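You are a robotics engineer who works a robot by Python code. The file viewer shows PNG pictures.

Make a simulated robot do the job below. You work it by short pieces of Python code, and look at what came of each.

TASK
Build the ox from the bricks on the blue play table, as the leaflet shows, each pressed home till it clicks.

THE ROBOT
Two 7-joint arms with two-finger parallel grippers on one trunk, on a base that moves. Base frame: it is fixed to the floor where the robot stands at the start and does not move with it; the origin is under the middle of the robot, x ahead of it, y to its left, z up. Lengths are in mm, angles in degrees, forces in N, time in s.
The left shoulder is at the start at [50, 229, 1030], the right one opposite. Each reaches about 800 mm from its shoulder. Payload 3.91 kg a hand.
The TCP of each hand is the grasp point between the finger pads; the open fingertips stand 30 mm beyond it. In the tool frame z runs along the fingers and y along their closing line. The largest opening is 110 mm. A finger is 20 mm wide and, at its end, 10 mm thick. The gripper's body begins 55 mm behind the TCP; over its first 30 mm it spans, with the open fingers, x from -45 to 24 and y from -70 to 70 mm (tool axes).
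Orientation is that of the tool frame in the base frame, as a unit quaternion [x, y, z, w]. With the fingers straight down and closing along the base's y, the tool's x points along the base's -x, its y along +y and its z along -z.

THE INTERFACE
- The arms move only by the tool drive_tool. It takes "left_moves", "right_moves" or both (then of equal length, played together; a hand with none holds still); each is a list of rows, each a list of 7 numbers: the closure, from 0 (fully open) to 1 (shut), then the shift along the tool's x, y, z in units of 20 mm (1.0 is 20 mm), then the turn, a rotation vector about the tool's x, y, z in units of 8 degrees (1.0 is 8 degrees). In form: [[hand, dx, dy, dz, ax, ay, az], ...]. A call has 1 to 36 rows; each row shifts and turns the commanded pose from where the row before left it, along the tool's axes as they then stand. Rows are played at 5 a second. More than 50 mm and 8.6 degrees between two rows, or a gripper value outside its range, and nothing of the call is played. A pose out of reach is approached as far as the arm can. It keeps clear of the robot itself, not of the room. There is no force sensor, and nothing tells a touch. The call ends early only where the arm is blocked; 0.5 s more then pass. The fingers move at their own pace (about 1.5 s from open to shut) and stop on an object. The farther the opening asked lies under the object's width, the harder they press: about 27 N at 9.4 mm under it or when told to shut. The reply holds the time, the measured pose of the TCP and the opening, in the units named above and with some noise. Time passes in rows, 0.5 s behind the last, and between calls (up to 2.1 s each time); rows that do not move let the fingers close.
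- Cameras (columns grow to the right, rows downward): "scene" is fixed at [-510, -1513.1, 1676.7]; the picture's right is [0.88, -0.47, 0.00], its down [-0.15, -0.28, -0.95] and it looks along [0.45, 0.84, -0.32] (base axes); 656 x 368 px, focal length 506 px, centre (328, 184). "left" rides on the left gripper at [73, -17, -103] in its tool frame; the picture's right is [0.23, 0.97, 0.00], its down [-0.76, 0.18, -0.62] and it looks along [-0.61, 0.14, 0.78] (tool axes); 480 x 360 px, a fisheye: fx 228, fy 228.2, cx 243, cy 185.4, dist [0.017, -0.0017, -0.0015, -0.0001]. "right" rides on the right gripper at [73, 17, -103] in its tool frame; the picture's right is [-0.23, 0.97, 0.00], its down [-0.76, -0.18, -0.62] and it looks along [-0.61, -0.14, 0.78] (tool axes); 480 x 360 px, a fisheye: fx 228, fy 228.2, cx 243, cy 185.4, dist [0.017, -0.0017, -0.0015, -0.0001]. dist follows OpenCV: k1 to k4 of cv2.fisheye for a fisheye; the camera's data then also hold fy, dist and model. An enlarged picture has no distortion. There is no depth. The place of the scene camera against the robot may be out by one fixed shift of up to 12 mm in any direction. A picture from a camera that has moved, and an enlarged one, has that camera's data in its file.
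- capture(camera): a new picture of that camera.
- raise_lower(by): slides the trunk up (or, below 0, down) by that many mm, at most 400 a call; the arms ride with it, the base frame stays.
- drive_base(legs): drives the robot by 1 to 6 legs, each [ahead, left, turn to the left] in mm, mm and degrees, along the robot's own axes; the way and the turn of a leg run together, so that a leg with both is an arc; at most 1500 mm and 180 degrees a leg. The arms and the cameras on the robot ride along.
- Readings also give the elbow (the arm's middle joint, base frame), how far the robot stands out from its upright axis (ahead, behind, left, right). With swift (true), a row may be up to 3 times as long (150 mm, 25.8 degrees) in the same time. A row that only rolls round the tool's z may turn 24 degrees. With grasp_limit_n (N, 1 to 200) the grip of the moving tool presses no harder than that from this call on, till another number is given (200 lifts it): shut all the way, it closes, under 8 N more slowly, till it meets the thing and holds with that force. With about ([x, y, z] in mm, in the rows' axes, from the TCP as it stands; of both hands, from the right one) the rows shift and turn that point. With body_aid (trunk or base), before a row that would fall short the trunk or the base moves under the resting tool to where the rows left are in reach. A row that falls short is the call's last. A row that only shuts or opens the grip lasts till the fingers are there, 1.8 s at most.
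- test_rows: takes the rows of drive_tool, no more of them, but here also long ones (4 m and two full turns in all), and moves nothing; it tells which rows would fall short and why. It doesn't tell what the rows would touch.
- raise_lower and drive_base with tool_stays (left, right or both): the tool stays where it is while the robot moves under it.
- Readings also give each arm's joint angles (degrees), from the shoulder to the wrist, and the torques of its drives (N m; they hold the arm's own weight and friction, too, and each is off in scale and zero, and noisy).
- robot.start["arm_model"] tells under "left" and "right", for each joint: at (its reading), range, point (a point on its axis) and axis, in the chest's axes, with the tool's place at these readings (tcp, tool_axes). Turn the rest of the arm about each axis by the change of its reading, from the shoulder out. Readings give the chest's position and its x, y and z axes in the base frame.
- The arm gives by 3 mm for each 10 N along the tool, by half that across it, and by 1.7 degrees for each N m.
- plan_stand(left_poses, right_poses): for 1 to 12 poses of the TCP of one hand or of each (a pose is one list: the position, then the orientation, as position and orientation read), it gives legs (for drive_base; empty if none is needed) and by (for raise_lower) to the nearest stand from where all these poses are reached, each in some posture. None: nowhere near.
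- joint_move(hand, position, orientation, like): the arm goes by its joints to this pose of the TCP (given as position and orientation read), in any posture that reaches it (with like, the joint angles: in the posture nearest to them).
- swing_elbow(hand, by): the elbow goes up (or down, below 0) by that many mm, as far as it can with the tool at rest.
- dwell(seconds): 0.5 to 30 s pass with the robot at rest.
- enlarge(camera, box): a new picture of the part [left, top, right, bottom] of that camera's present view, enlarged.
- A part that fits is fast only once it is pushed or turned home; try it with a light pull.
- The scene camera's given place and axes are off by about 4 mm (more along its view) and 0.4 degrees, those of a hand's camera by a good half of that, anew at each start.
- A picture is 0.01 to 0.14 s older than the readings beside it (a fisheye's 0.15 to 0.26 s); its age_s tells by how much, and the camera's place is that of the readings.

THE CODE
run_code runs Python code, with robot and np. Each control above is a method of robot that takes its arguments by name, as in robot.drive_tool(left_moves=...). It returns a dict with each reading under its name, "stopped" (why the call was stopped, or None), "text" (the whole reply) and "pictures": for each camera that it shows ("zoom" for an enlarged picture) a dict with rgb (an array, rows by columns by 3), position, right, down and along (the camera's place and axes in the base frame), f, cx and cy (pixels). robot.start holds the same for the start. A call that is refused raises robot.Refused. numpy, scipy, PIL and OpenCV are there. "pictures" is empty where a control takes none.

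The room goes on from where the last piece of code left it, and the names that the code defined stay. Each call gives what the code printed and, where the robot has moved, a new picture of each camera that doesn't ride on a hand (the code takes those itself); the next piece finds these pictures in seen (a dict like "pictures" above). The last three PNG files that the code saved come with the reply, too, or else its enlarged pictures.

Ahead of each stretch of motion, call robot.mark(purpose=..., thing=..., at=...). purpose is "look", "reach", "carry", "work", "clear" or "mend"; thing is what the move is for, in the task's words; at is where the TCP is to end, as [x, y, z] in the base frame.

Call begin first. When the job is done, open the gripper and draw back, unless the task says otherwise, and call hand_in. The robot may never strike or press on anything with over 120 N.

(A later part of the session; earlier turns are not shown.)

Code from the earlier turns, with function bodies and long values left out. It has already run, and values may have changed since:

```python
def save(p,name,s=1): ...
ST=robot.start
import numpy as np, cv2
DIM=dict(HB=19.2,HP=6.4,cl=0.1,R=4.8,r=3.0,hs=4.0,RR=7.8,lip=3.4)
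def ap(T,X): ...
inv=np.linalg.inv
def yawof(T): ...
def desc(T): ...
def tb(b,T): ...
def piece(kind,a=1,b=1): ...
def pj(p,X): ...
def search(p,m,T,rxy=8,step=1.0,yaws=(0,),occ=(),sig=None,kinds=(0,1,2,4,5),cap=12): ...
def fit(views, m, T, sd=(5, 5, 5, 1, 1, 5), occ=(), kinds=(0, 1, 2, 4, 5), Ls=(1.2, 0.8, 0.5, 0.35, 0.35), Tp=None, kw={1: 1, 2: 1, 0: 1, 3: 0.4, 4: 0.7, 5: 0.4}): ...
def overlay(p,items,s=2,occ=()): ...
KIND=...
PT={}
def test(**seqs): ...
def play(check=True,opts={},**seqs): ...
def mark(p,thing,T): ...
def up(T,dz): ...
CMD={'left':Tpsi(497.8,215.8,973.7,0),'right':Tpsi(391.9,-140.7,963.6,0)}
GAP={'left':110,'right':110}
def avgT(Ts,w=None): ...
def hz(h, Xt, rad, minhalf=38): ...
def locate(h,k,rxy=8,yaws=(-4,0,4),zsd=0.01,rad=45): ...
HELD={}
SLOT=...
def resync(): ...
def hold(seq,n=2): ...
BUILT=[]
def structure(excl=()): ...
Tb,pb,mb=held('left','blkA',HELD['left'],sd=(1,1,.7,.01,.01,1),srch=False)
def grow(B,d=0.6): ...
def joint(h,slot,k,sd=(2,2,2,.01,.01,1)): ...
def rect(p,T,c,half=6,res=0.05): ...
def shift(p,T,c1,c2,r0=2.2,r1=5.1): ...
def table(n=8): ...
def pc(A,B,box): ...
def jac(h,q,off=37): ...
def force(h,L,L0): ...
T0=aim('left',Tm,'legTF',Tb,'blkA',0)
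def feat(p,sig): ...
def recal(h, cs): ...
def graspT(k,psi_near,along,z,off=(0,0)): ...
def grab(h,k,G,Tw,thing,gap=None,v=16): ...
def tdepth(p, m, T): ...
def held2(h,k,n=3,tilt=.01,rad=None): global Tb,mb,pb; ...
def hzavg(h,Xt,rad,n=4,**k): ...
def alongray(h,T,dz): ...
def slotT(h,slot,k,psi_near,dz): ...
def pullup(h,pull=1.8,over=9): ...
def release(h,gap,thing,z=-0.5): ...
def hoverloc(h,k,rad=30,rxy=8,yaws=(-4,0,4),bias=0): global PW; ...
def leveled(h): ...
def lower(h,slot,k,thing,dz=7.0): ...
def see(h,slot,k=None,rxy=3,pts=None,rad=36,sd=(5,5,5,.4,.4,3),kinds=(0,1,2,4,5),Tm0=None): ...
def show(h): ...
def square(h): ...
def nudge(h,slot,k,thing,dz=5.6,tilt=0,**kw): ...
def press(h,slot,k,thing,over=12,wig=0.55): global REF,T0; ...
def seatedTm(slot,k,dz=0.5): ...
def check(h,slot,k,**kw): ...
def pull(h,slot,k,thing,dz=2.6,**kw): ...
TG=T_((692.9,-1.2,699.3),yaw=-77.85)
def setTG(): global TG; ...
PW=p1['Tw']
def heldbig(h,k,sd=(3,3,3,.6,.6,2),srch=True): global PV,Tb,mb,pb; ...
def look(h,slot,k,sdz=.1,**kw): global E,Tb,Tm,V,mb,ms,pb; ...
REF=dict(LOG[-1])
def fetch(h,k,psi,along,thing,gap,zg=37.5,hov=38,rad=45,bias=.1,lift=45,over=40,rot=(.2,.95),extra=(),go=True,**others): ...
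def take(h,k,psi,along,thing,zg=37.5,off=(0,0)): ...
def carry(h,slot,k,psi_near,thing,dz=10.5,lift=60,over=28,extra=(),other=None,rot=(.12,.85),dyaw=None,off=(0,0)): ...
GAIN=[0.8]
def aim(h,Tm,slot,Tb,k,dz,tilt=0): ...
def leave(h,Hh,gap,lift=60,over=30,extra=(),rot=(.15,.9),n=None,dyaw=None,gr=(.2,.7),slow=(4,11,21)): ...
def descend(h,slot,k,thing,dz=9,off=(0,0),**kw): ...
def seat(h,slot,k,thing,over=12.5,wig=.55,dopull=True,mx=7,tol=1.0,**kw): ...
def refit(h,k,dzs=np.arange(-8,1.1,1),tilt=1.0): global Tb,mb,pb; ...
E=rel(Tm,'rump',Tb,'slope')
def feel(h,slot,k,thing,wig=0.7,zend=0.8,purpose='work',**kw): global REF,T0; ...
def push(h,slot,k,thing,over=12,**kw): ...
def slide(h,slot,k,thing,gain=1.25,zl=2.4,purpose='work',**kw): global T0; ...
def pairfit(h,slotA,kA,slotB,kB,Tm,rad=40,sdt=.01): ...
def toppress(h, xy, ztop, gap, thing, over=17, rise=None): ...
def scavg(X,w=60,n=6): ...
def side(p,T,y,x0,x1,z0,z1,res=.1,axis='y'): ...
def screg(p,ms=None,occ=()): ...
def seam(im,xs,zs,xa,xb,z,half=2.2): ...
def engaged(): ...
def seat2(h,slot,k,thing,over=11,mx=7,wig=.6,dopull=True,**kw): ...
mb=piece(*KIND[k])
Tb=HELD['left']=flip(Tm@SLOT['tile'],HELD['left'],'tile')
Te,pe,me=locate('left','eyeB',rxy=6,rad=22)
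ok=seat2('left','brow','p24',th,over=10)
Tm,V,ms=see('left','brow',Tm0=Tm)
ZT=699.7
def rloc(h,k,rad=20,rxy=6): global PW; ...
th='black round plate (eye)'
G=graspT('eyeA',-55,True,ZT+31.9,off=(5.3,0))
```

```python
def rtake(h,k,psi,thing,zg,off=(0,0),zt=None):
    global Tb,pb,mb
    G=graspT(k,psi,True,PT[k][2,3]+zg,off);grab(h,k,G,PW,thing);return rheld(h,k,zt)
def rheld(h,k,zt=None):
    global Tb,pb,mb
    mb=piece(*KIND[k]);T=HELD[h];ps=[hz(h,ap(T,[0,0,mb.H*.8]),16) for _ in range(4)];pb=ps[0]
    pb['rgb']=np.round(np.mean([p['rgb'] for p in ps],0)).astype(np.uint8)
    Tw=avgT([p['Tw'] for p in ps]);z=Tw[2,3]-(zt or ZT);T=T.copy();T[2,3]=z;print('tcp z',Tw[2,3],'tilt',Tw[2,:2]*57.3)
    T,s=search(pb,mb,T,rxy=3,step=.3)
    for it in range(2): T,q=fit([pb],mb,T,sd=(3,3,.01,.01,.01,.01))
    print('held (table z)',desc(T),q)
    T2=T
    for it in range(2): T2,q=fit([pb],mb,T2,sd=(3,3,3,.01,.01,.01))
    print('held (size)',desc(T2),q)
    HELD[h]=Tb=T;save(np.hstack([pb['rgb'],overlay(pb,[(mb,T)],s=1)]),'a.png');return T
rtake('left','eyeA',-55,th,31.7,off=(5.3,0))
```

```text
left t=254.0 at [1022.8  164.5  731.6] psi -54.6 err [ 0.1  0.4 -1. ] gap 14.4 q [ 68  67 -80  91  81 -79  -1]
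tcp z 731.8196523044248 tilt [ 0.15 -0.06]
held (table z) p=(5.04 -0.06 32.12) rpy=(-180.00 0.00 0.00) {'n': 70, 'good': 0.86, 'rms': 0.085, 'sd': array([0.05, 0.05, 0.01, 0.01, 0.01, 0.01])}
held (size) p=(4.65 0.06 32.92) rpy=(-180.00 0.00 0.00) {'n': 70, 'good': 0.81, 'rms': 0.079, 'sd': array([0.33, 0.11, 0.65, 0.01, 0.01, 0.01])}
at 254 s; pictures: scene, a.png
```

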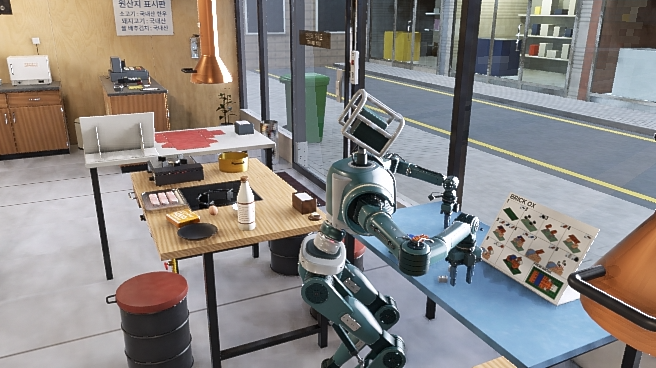

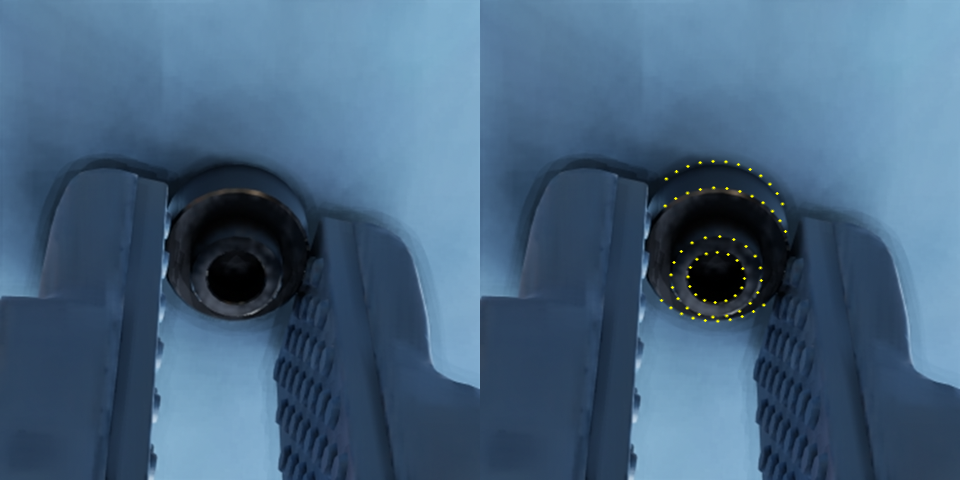

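```python
def rectz(p,T,z,R=10,res=.04):
    xs=np.arange(-R,R,res);X,Y=np.meshgrid(xs,xs);P=np.stack([X,Y,np.full_like(X,z)],-1)
    uv=pj(p,ap(T,P.reshape(-1,3))).reshape(*X.shape,2).astype(np.float32)-.5
    return cv2.remap(p['rgb'],uv[...,0],uv[...,1],cv2.INTER_CUBIC)
def rings(p,T,H,g=.55):
    out=[]
    for z,rs in((0,(7.8,)),(H,(7.8,)),(H+4.5,(4.65,2.9))):
        im=(255*(rectz(p,T,z)/255.)**g).astype(np.uint8).copy()
        for r in rs:
            for a in np.arange(0,6.28,.2): cv2.circle(im,(int(round(250+25*r*np.cos(a))),int(round(250+25*r*np.sin(a)))),1,(255,255,0),-1)
        out.append(im)
    return np.hstack(out)
pp=hzavg('left',ap(Tb,[0,0,6]),12,n=8,minhalf=30)
save(rings(pp,Tb,6.4),'a.png')
for kinds in((1,2),(0,),(0,4,5)):
    T,q=fit([pp],mb,Tb,sd=(3,3,.01,.01,.01,.01),kinds=kinds);print(kinds,desc(T),q)
```

```text
(1, 2) p=(5.10 -0.14 32.12) rpy=(-180.00 0.00 0.00) {'n': 36, 'good': 0.89, 'rms': 0.088, 'sd': array([0.05, 0.05, 0.01, 0.01, 0.01, 0.01])}
(0,) p=(5.07 -0.16 32.12) rpy=(-180.00 0.00 0.00) {'n': 20, 'good': 1.0, 'rms': 0.072, 'sd': array([0.05, 0.09, 0.01, 0.01, 0.01, 0.01])}
(0, 4, 5) p=(5.04 -0.15 32.12) rpy=(-180.00 0.00 0.00) {'n': 32, 'good': 1.0, 'rms': 0.078, 'sd': array([0.05, 0.08, 0.01, 0.01, 0.01, 0.01])}
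at 254 s; pictures: a.png
```

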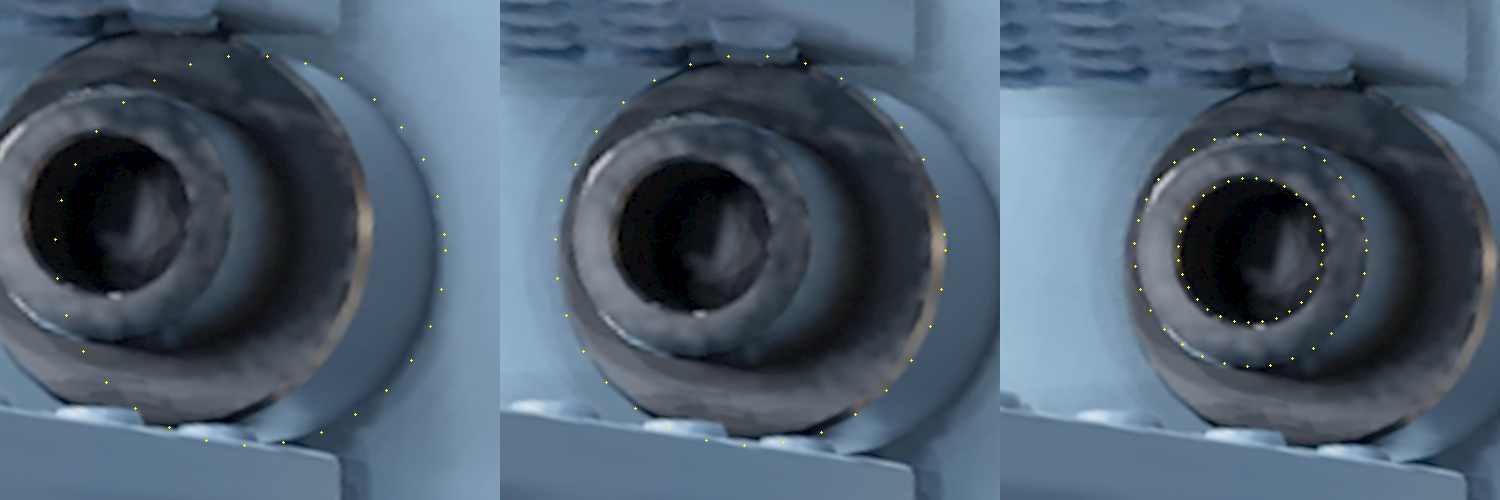

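```python
HELD['left'][:2,3]=[5.07,-.14]
psi=yawof(TG)+45
T1=slotT('left','eyeF','eyeA',psi,0);Tf=inv(TG)@T1
def footprint(Tf,gap):
    for sgn in(1,-1): print([ap(Tf,[x,sgn*y,30]).round(1).tolist() for x in(-10,10) for y in(gap/2,gap/2+10)])
footprint(Tf,15.4)
carry('left','eyeF','eyeA',psi,th,dz=9.5,lift=110,over=30)
look('left','eyeF','eyeA',sdz=.01,rxy=4)
```

```text
[[45.1, 40.2, 98.1], [38.0, 47.3, 98.1], [31.0, 26.1, 98.1], [23.9, 33.1, 98.1]]
[[56.0, 29.3, 98.1], [63.1, 22.2, 98.1], [41.9, 15.2, 98.1], [48.9, 8.1, 98.1]]
left t=257.2 at [741.2 -36.3 836.9] psi -29.7 err [-0.5 -1.1 -0. ] gap 14.4 q [ 80  34 -81 130  86 -98  94]
held p=(5.02 -0.14 32.12) rpy=(-180.00 0.00 0.00) 0.85 0.082
model in tool p=(50.71 12.20 138.35) rpy=(179.81 0.17 -134.71) 3844 0.73 0.105 | world p=(703.53 0.55 699.37) rpy=(0.01 0.11 -74.99)
piece vs slot p=(1.22 -0.56 10.19) rpy=(0.19 0.17 0.00)
at 257 s; pictures: scene, a.png
```

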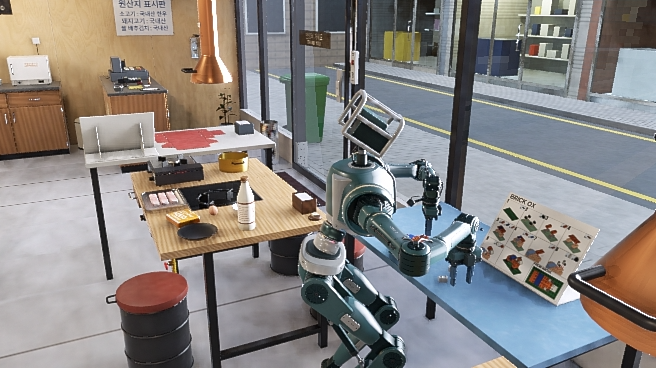

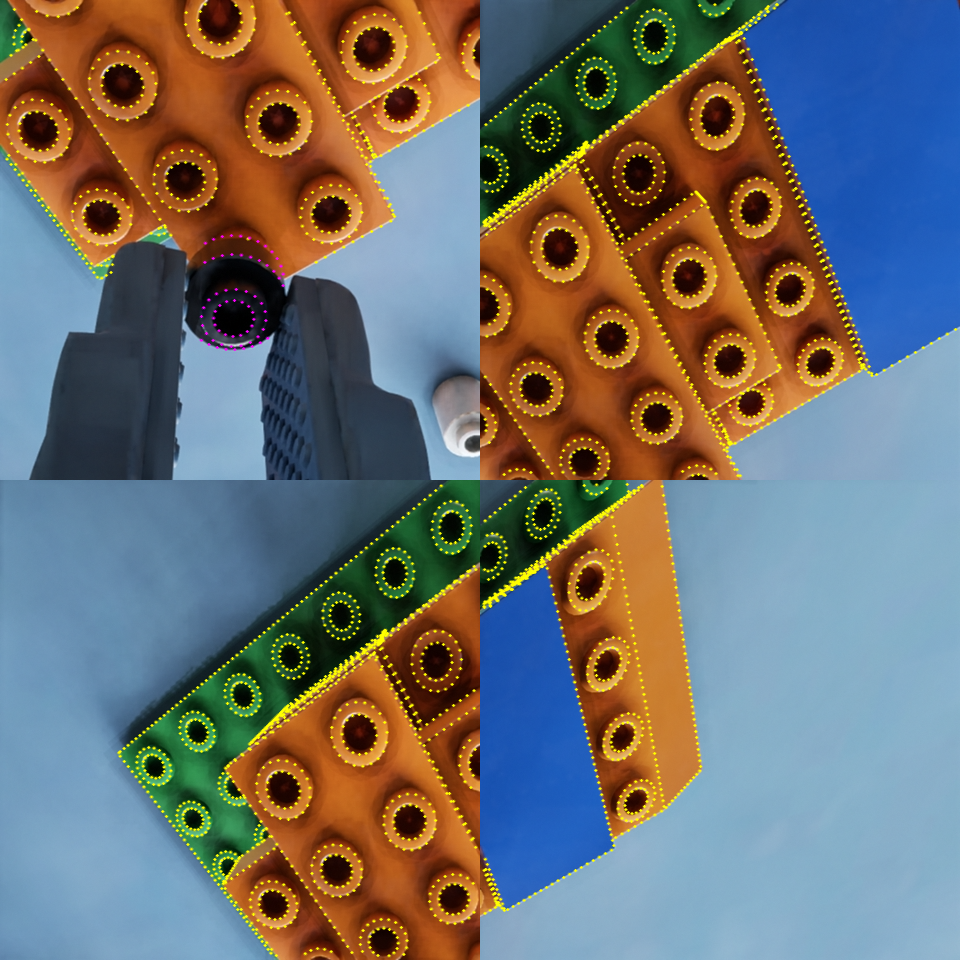

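```python
def local(slotA='brow',kA='p24',k=None):
    m=piece(*KIND[kA]);T=Tm@SLOT[slotA];o=[tb(b,Tm) for b in structure(excl=(slotA,)).B]+(grow(mb.tr(Tb).B) if k else [])
    for it in range(2): T,q=fit(V,m,T,sd=(2,2,.01,.01,.01,.01),occ=o,kinds=(1,2))
    d=(inv(Tm)@T)[:3,3]-SLOT[slotA][:3,3];print('local',d.round(2),q['n'],q['good'],q['rms']);return d
local(k=1)
nudge('left','eyeF','eyeA',th,dz=6.0,sdz=.01);local(k=1)
```

```text
local [-0.02 -0.01 -0.  ] 578 0.92 0.064
left t=258.1 at [741.5 -35.1 833.3] psi -29.8 err [-0.4 -1.   0.6] gap 14.4 q [ 80  35 -81 130  85 -98  94]
held p=(5.03 -0.17 32.12) rpy=(-180.00 0.00 0.00) 0.82 0.076
model in tool p=(50.61 11.46 133.82) rpy=(179.76 0.18 -134.76) 3916 0.74 0.105 | world p=(703.87 0.69 699.34) rpy=(-0.03 0.09 -74.96)
piece vs slot p=(0.67 -0.24 5.67) rpy=(0.24 0.18 0.00)
local [-0.02 -0.01 -0.  ] 613 0.91 0.068
at 258 s; pictures: scene, a.png
```

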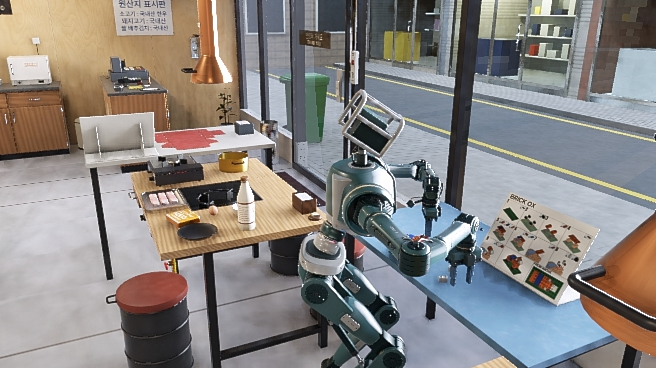

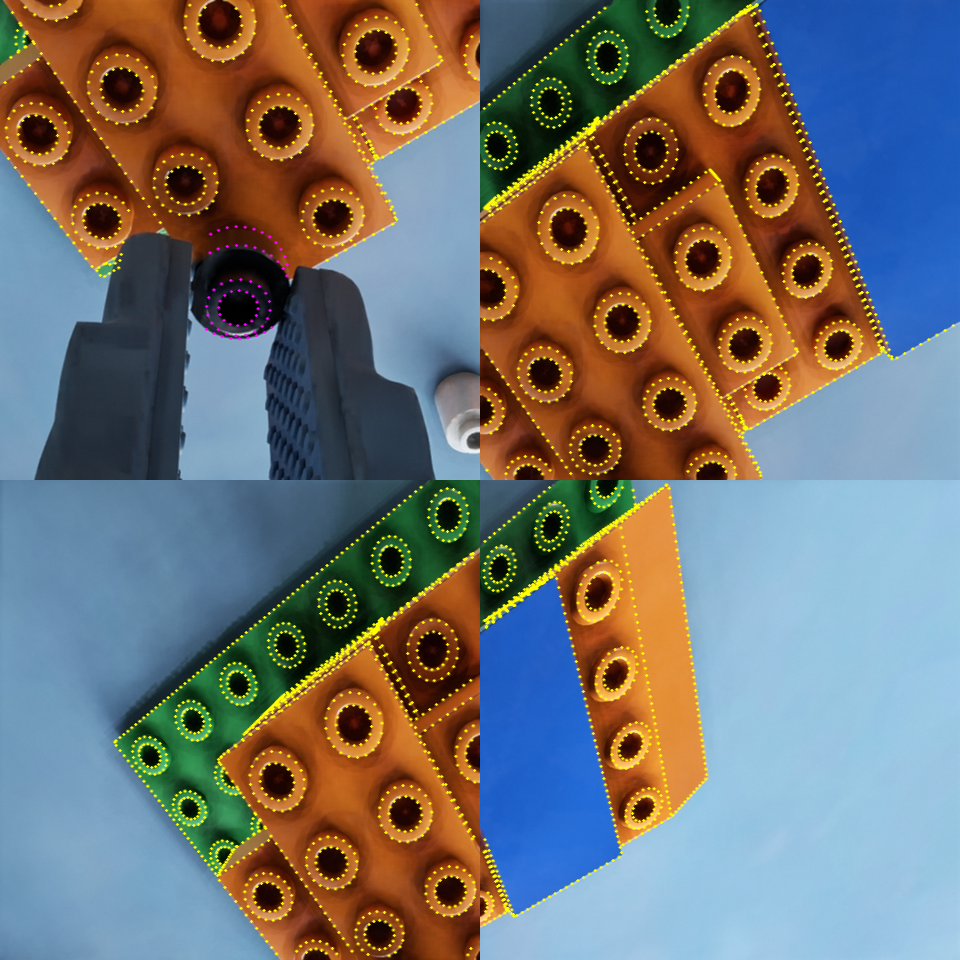

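```python
DIM['RR']=7.72
try: piece.cache_clear()
except Exception as e: pass
GAIN[0]=.9
feel('left','eyeF','eyeA',th,wig=.5,zend=1.3);print(engaged())
pp=hzavg('left',ap(Tb,[0,0,6]),12,n=3,minhalf=30);save(rings(pp,Tb,6.4),'b.png')
```

```text
left t=260.1 at [741.6 -34.3 828.9] psi -29.7 err [-0.3 -0.8  0.5] gap 14.4 q [ 79  35 -82 130  84 -98  94]
force [ 1.93 -1.43  1.1 ]
held p=(5.07 -0.16 32.07) rpy=(-180.00 0.00 0.00) 0.84 0.07
model in tool p=(50.28 10.75 129.88) rpy=(179.69 0.27 -134.82) 3811 0.75 0.103 | world p=(703.69 0.84 699.42) rpy=(-0.01 0.08 -74.87)
piece vs slot p=(0.06 -0.15 1.76) rpy=(0.31 0.27 0.00)
True
at 260 s; pictures: scene, a.png, b.png
```

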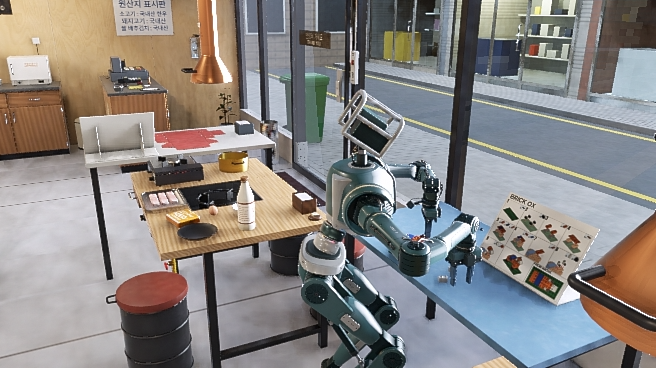

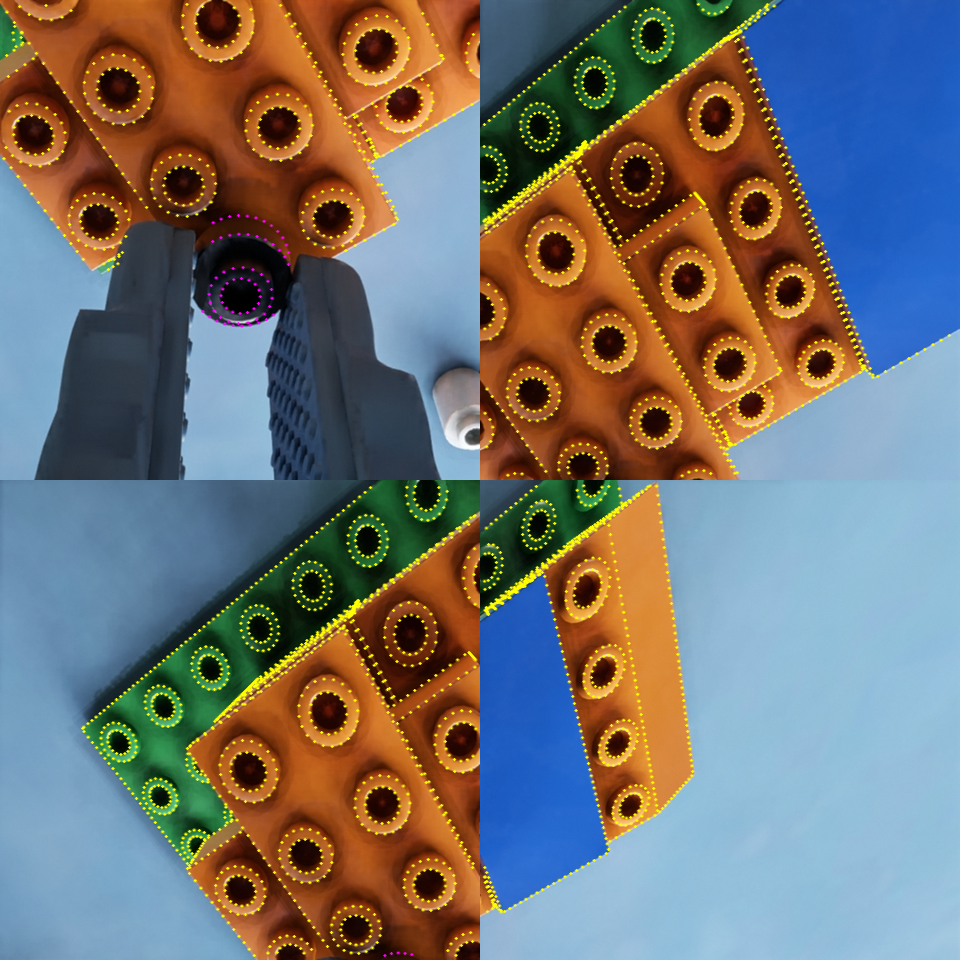

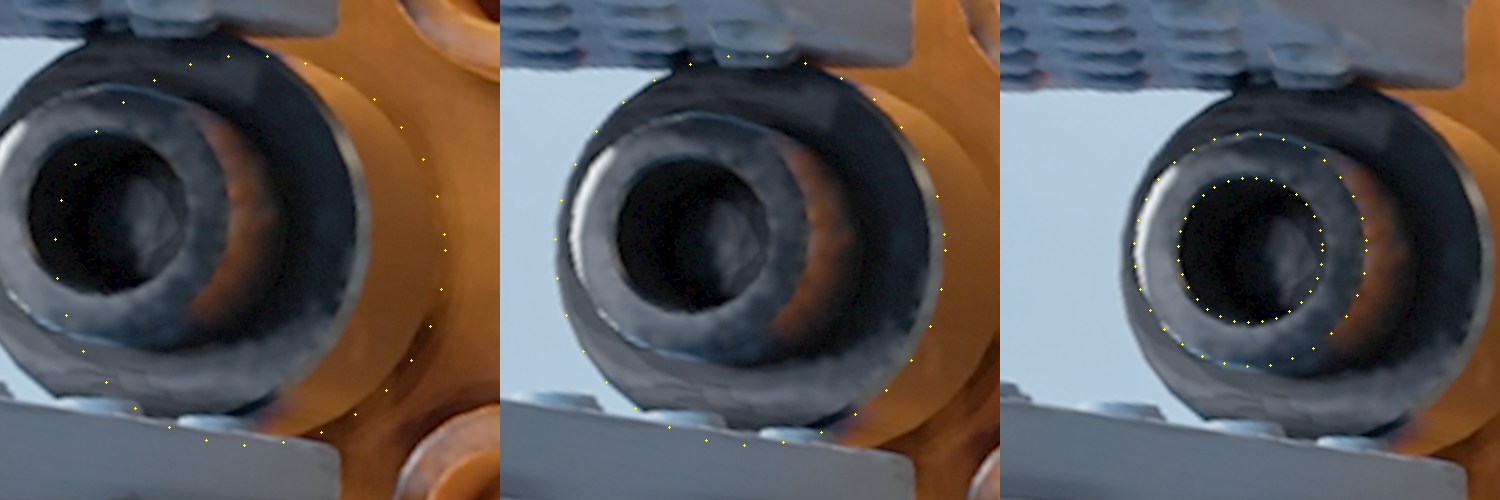

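```python
def rpush(h,slot,k,thing,over=4,**kw):
    z0=CMD[h][2,3]-T0[2,3];mark('work',thing,T0)
    play(**{h:[(up(T0,z),GAP[h]) for z in list(np.linspace(z0,-over,2+int((z0+over)/2)))[1:]+[-over]]},check=False);print('force',force(h,ST,REF)[0])
    look(h,slot,k,sdz=.1,sd=(5,5,5,1,1,3),Tm0=seatedTm(slot,k,.3),rxy=3,**kw)
rpush('left','eyeF','eyeA',th,over=4.5);local(k=1)
```

```text
left t=261.0 at [741.1 -34.6 827.2] psi -29.7 err [-0.8 -1.1  4.6] gap 14.4 q [ 79  35 -82 130  84 -97  94]
force [ 1.81 -0.92  7.47]
held p=(5.05 -0.15 32.11) rpy=(-180.00 0.00 0.00) 0.91 0.072
model in tool p=(50.42 10.97 127.86) rpy=(179.74 0.10 -134.86) 3858 0.75 0.105 | world p=(703.62 0.54 699.99) rpy=(-0.01 0.14 -74.84)
piece vs slot p=(0.05 -0.11 -0.21) rpy=(0.26 0.10 0.00)
local [-0.02 -0.01 -0.  ] 600 0.91 0.069
at 261 s; pictures: scene, a.png
```

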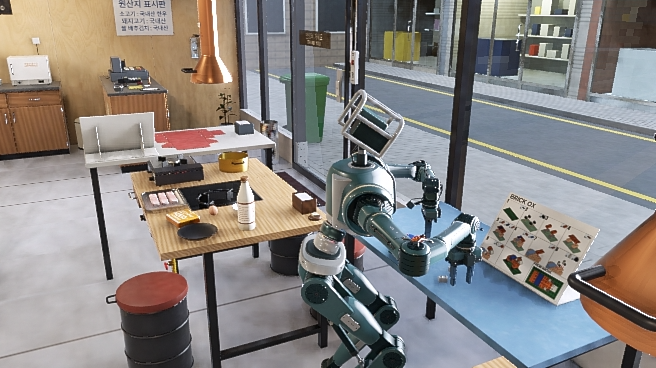

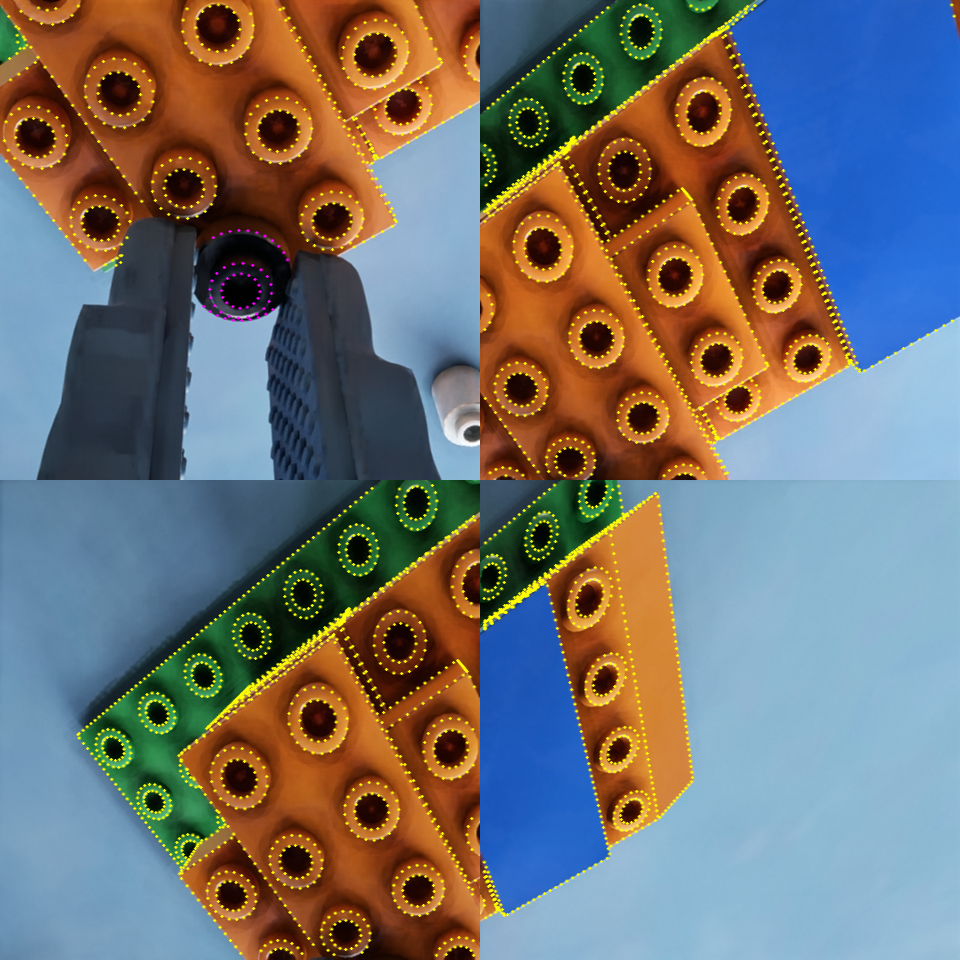

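```python
def rpull(h,slot,k,thing,dz=1.7,**kw):
    z0=CMD[h][2,3]-T0[2,3];zr=V[0]['Tw'][2,3];zm=(Tm@SLOT[slot])[2,3];mark('work',thing,up(T0,dz))
    play(**{h:[(up(T0,z),GAP[h]) for z in(z0*.5,0,dz,dz)]},check=False);print('force',force(h,ST,REF)[0])
    look(h,slot,k,sdz=.1,sd=(5,5,5,1,1,3),Tm0=seatedTm(slot,k,0),rxy=3,**kw)
    print('PULL: hand rose %.1f, slot fell away from the hand by %.2f, gap %.2f'%(V[0]['Tw'][2,3]-zr,(Tm@SLOT[slot])[2,3]-zm,E[2,3]))
rpull('left','eyeF','eyeA',th)
```

```text
left t=261.9 at [741.  -34.5 827.3] psi -29.7 err [-0.9 -1.  -1.5] gap 14.4 q [ 79  35 -82 130  84 -98  94]
force [ 1.61 -0.71 -2.58]
held p=(5.04 -0.24 32.11) rpy=(-180.00 0.00 0.00) 0.96 0.065
model in tool p=(50.31 10.87 127.98) rpy=(179.78 0.14 -134.84) 3868 0.74 0.107 | world p=(703.43 0.59 700.07) rpy=(-0.03 0.14 -74.84)
piece vs slot p=(0.04 -0.11 -0.13) rpy=(0.22 0.14 0.00)
PULL: hand rose 0.1, slot fell away from the hand by 0.07, gap -0.13
at 262 s; pictures: scene, a.png
```

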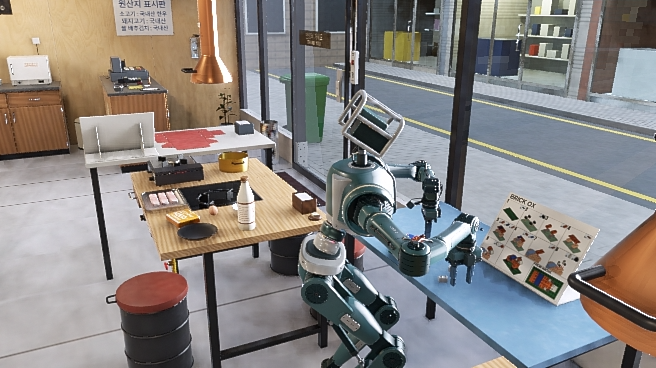

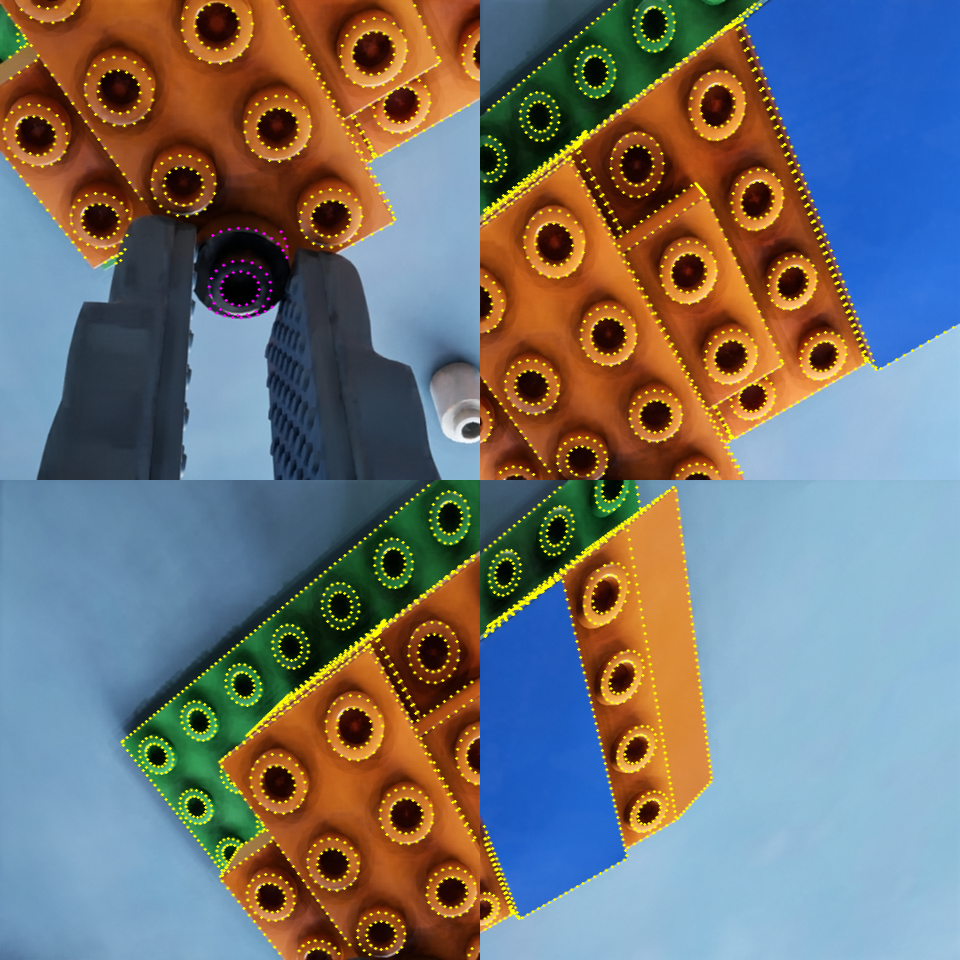

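```python
release('left',37,th,z=0.3)
BUILT.append(('eyeA','eyeF'))
Tm,V,ms=see('left','eyeF',Tm0=Tm);setTG();print(desc(TG))
def rcheck(h,slot,k):
    m=piece(*KIND[k]);T=Tm@SLOT[slot];p=hzavg(h,ap(T,[0,0,m.H]),14,n=3,minhalf=32);o=[tb(b,Tm) for b in structure(excl=(slot,)).B]
    for it in range(2): T,q=fit([p],m,T,sd=(.02,.02,2,.01,.01,.01) if False else (2,2,.01,.01,.01,.01),occ=o)
    print('apparent offset',((inv(Tm)@T)[:3,3]-SLOT[slot][:3,3]).round(2),q['good'],q['rms']);save(rings(p,Tm@SLOT[slot],m.H),'c.png')
rcheck('left','eyeF','eyeA')
G=graspT('eyeB',-95,True,ZT+31.9,off=(5.3,0))
s=hold(leave('left',up(G,26),36,lift=40,over=40,rot=(.2,.95),gr=(.25,.7)))
t=test(left=s+[(up(G,-1),36)]);print(t)
```

```text
left t=262.6 at [742.5 -34.  827.5] psi -29.7 err [ 0.6 -0.5  0.1] gap 36.4 q [ 79  35 -82 130  84 -97  94]
model in tool p=(50.06 10.75 127.12) rpy=(179.78 0.18 -134.85) 3909 0.75 0.101 | world p=(703.90 1.15 700.40) rpy=(0.00 0.13 -74.83)
p=(703.90 1.15 699.30) rpy=(0.00 0.00 -74.83)
apparent offset [ 0.02 -0.08  0.  ] 0.96 0.064
every row is in reach
at 263 s; pictures: scene, c.png
```

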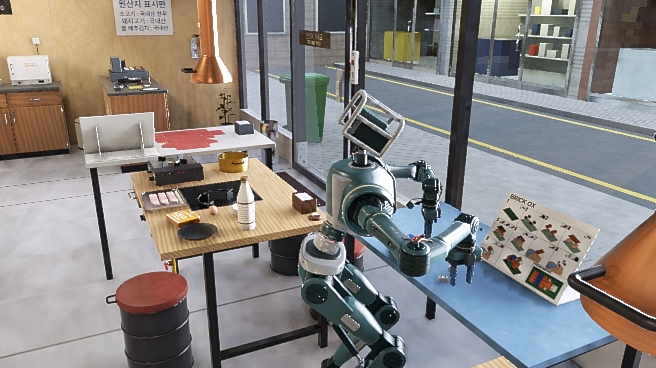

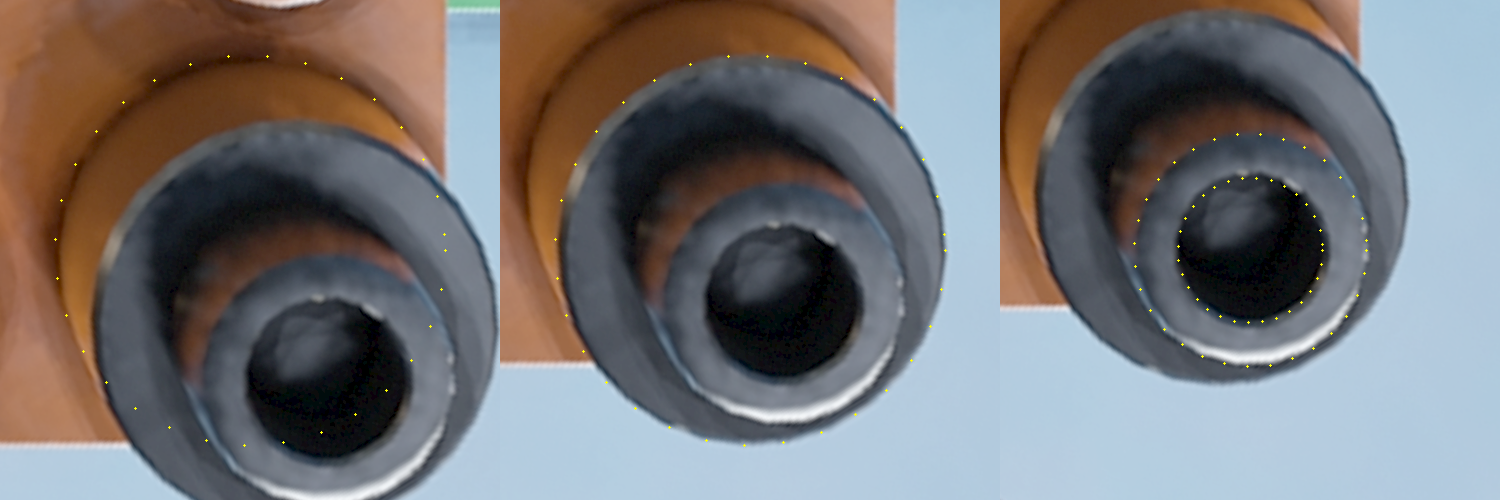

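```python
mark('reach',th,G);play(left=s)
pe,me=rloc('left','eyeB')
```

```text
left t=266.3 at [1151.7   67.2  757.5] psi -94.8 err [-0.3  1.3 -0.1] gap 36.4 q [ 78  32 -79  34  81 -84 -63]
left eyeB p=(1152.27 70.19 699.70) rpy=(-0.00 0.00 0.00) 0.55 0.86 0.086
free z p=(1152.28 69.32 698.00) rpy=(-0.00 0.00 0.00) {'n': 103, 'good': 0.81, 'rms': 0.104, 'sd': array([0.07, 0.36, 0.78, 0.01, 0.01, 0.01])}
at 266 s; pictures: scene, b.png
```

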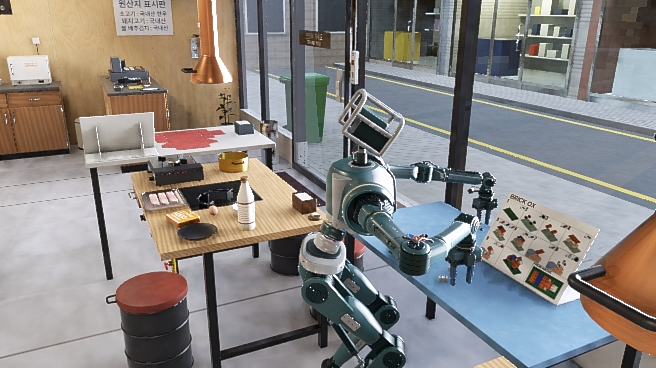

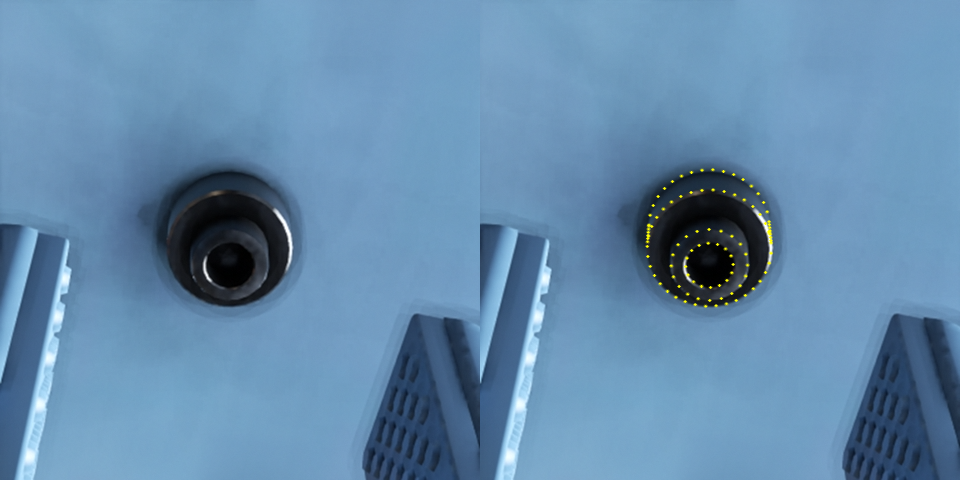

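```python
rtake('left','eyeB',-95,th,31.6,off=(5.4,0))
pp=hzavg('left',ap(Tb,[0,0,6]),12,n=4,minhalf=30);save(rings(pp,Tb,6.4),'b.png')
```

```text
left t=268.3 at [1151.5   64.1  729.9] psi -95.3 err [-0.2  1.3 -0.8] gap 14.8 q [ 76  29 -79  30  80 -82 -65]
tcp z 730.6526871342802 tilt [ 0.1  -0.14]
held (table z) p=(5.98 -0.07 30.95) rpy=(-180.00 0.00 0.00) {'n': 71, 'good': 0.92, 'rms': 0.067, 'sd': array([0.04, 0.05, 0.01, 0.01, 0.01, 0.01])}
held (size) p=(4.75 0.24 33.15) rpy=(-180.00 0.00 0.00) {'n': 71, 'good': 0.75, 'rms': 0.106, 'sd': array([0.4 , 0.12, 0.75, 0.01, 0.01, 0.01])}
at 268 s; pictures: scene, a.png, b.png
```

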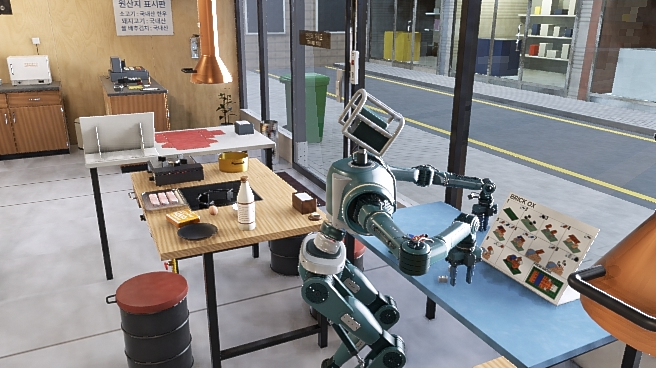

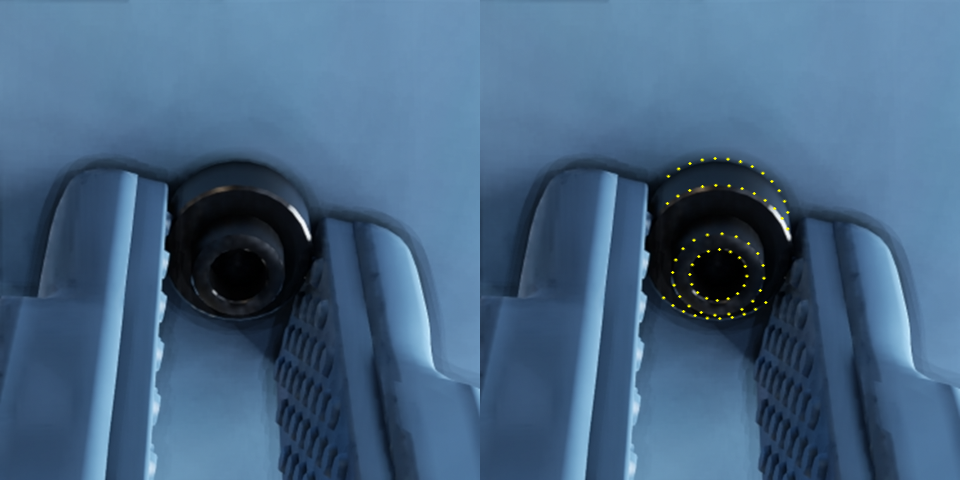

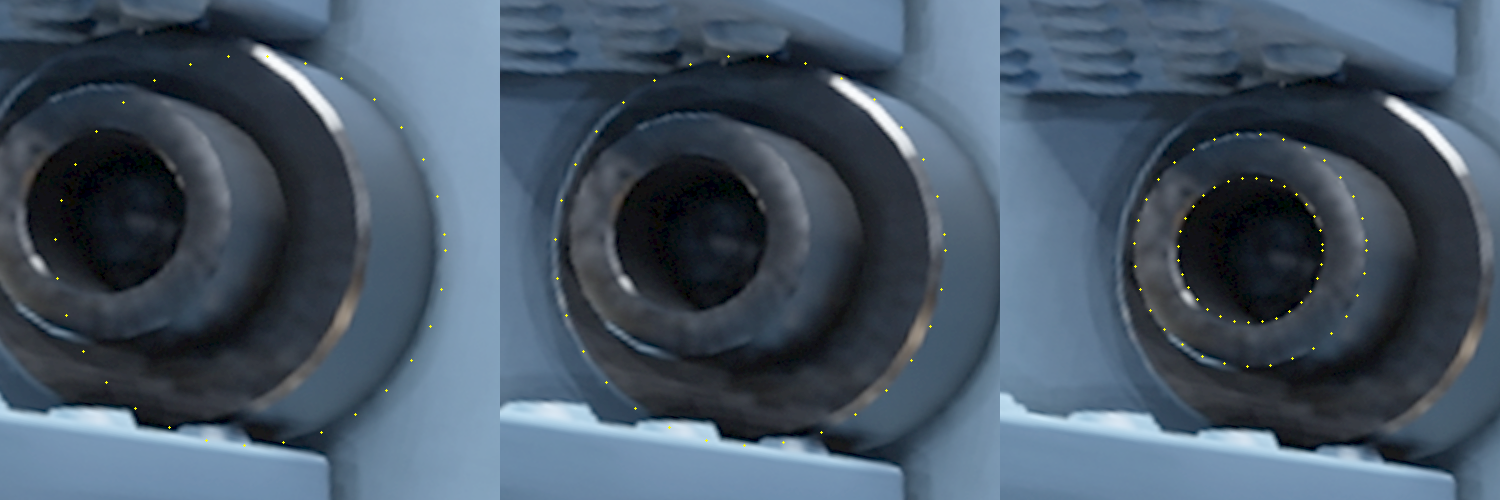

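```python
psi=yawof(TG)-45
T1=slotT('left','eyeN','eyeB',psi,0);footprint(inv(TG)@T1,15.4)
carry('left','eyeN','eyeB',psi,th,dz=9.0,lift=45,over=30,extra=([800,-20,866],))
look('left','eyeN','eyeB',sdz=.01,rxy=4)
```

```text
[[56.8, -29.8, 97.0], [63.9, -22.7, 97.0], [42.6, -15.7, 97.0], [49.7, -8.6, 97.0]]
[[45.9, -40.7, 97.0], [38.8, -47.8, 97.0], [31.8, -26.6, 97.0], [24.7, -33.6, 97.0]]
left t=271.8 at [690.3 -51.4 835.2] psi -119.3 err [ 2.  -2.4 -0.1] gap 14.7 q [ 82  26 -84 132  87 -96  16]
held p=(5.85 -0.08 30.95) rpy=(180.00 0.00 0.00) 0.86 0.073
model in tool p=(52.22 -12.95 135.61) rpy=(-179.98 0.12 135.48) 2458 0.85 0.089 | world p=(703.74 0.99 699.67) rpy=(-0.21 -0.06 -74.87)
piece vs slot p=(2.31 0.71 8.58) rpy=(-0.02 0.12 0.00)
at 272 s; pictures: scene, a.png
```

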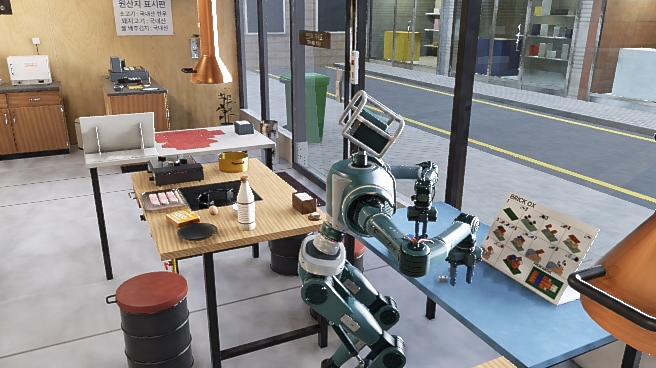

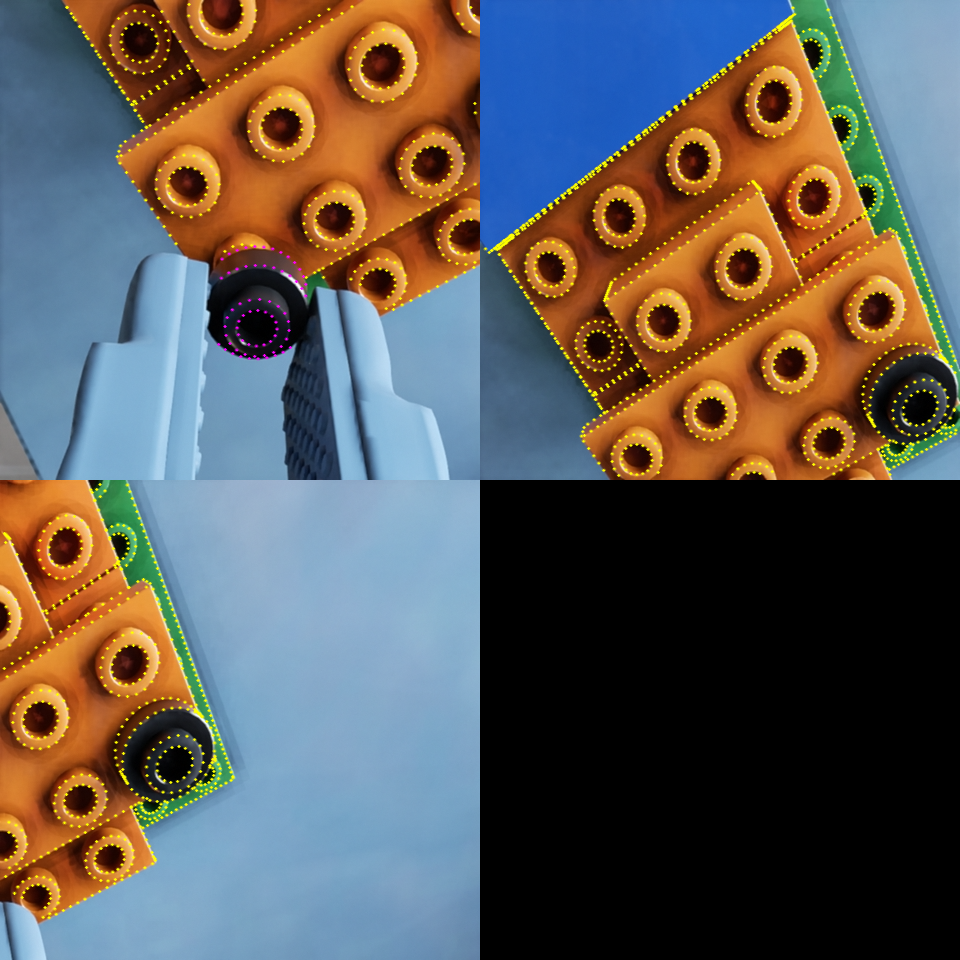

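```python
HELD['left']=Tb
nudge('left','eyeN','eyeB',th,dz=6.0,sdz=.01);local(k=1)
if np.linalg.norm(E[:2,3])<1.5 and E[2,3]>4.8:
    feel('left','eyeN','eyeB',th,wig=.5,zend=1.3);print(engaged())
    pp=hzavg('left',ap(Tb,[0,0,6]),12,n=3,minhalf=30);save(rings(pp,Tb,6.4),'b.png')
```

```text
left t=272.5 at [689.2 -49.3 832.5] psi -119.3 err [ 2.  -2.2 -0.2] gap 14.7 q [ 82  26 -84 132  86 -96  16]
held p=(5.84 -0.08 30.95) rpy=(180.00 -0.00 -0.00) 0.83 0.077
model in tool p=(50.81 -11.18 133.14) rpy=(179.95 0.08 135.48) 3224 0.83 0.091 | world p=(703.39 0.95 700.08) rpy=(-0.21 -0.04 -74.85)
piece vs slot p=(-0.00 0.31 6.11) rpy=(0.05 0.08 0.00)
local [-0.05 -0.01 -0.  ] 672 0.88 0.07
left t=274.4 at [686.4 -48.1 830.1] psi -119.3 err [-0.5 -0.9  2.2] gap 14.7 q [ 82  26 -85 133  86 -96  17]
force [ 0.67 -0.49  2.55]
held p=(5.88 -0.08 30.90) rpy=(180.00 -0.00 -0.00) 0.86 0.071
model in tool p=(50.51 -9.61 130.85) rpy=(179.88 0.07 135.69) 3196 0.82 0.098 | world p=(702.34 0.98 699.55) rpy=(-0.23 -0.01 -75.07)
piece vs slot p=(-1.29 -0.56 3.85) rpy=(0.12 0.07 0.00)
False
at 274 s; pictures: scene, a.png, b.png
```

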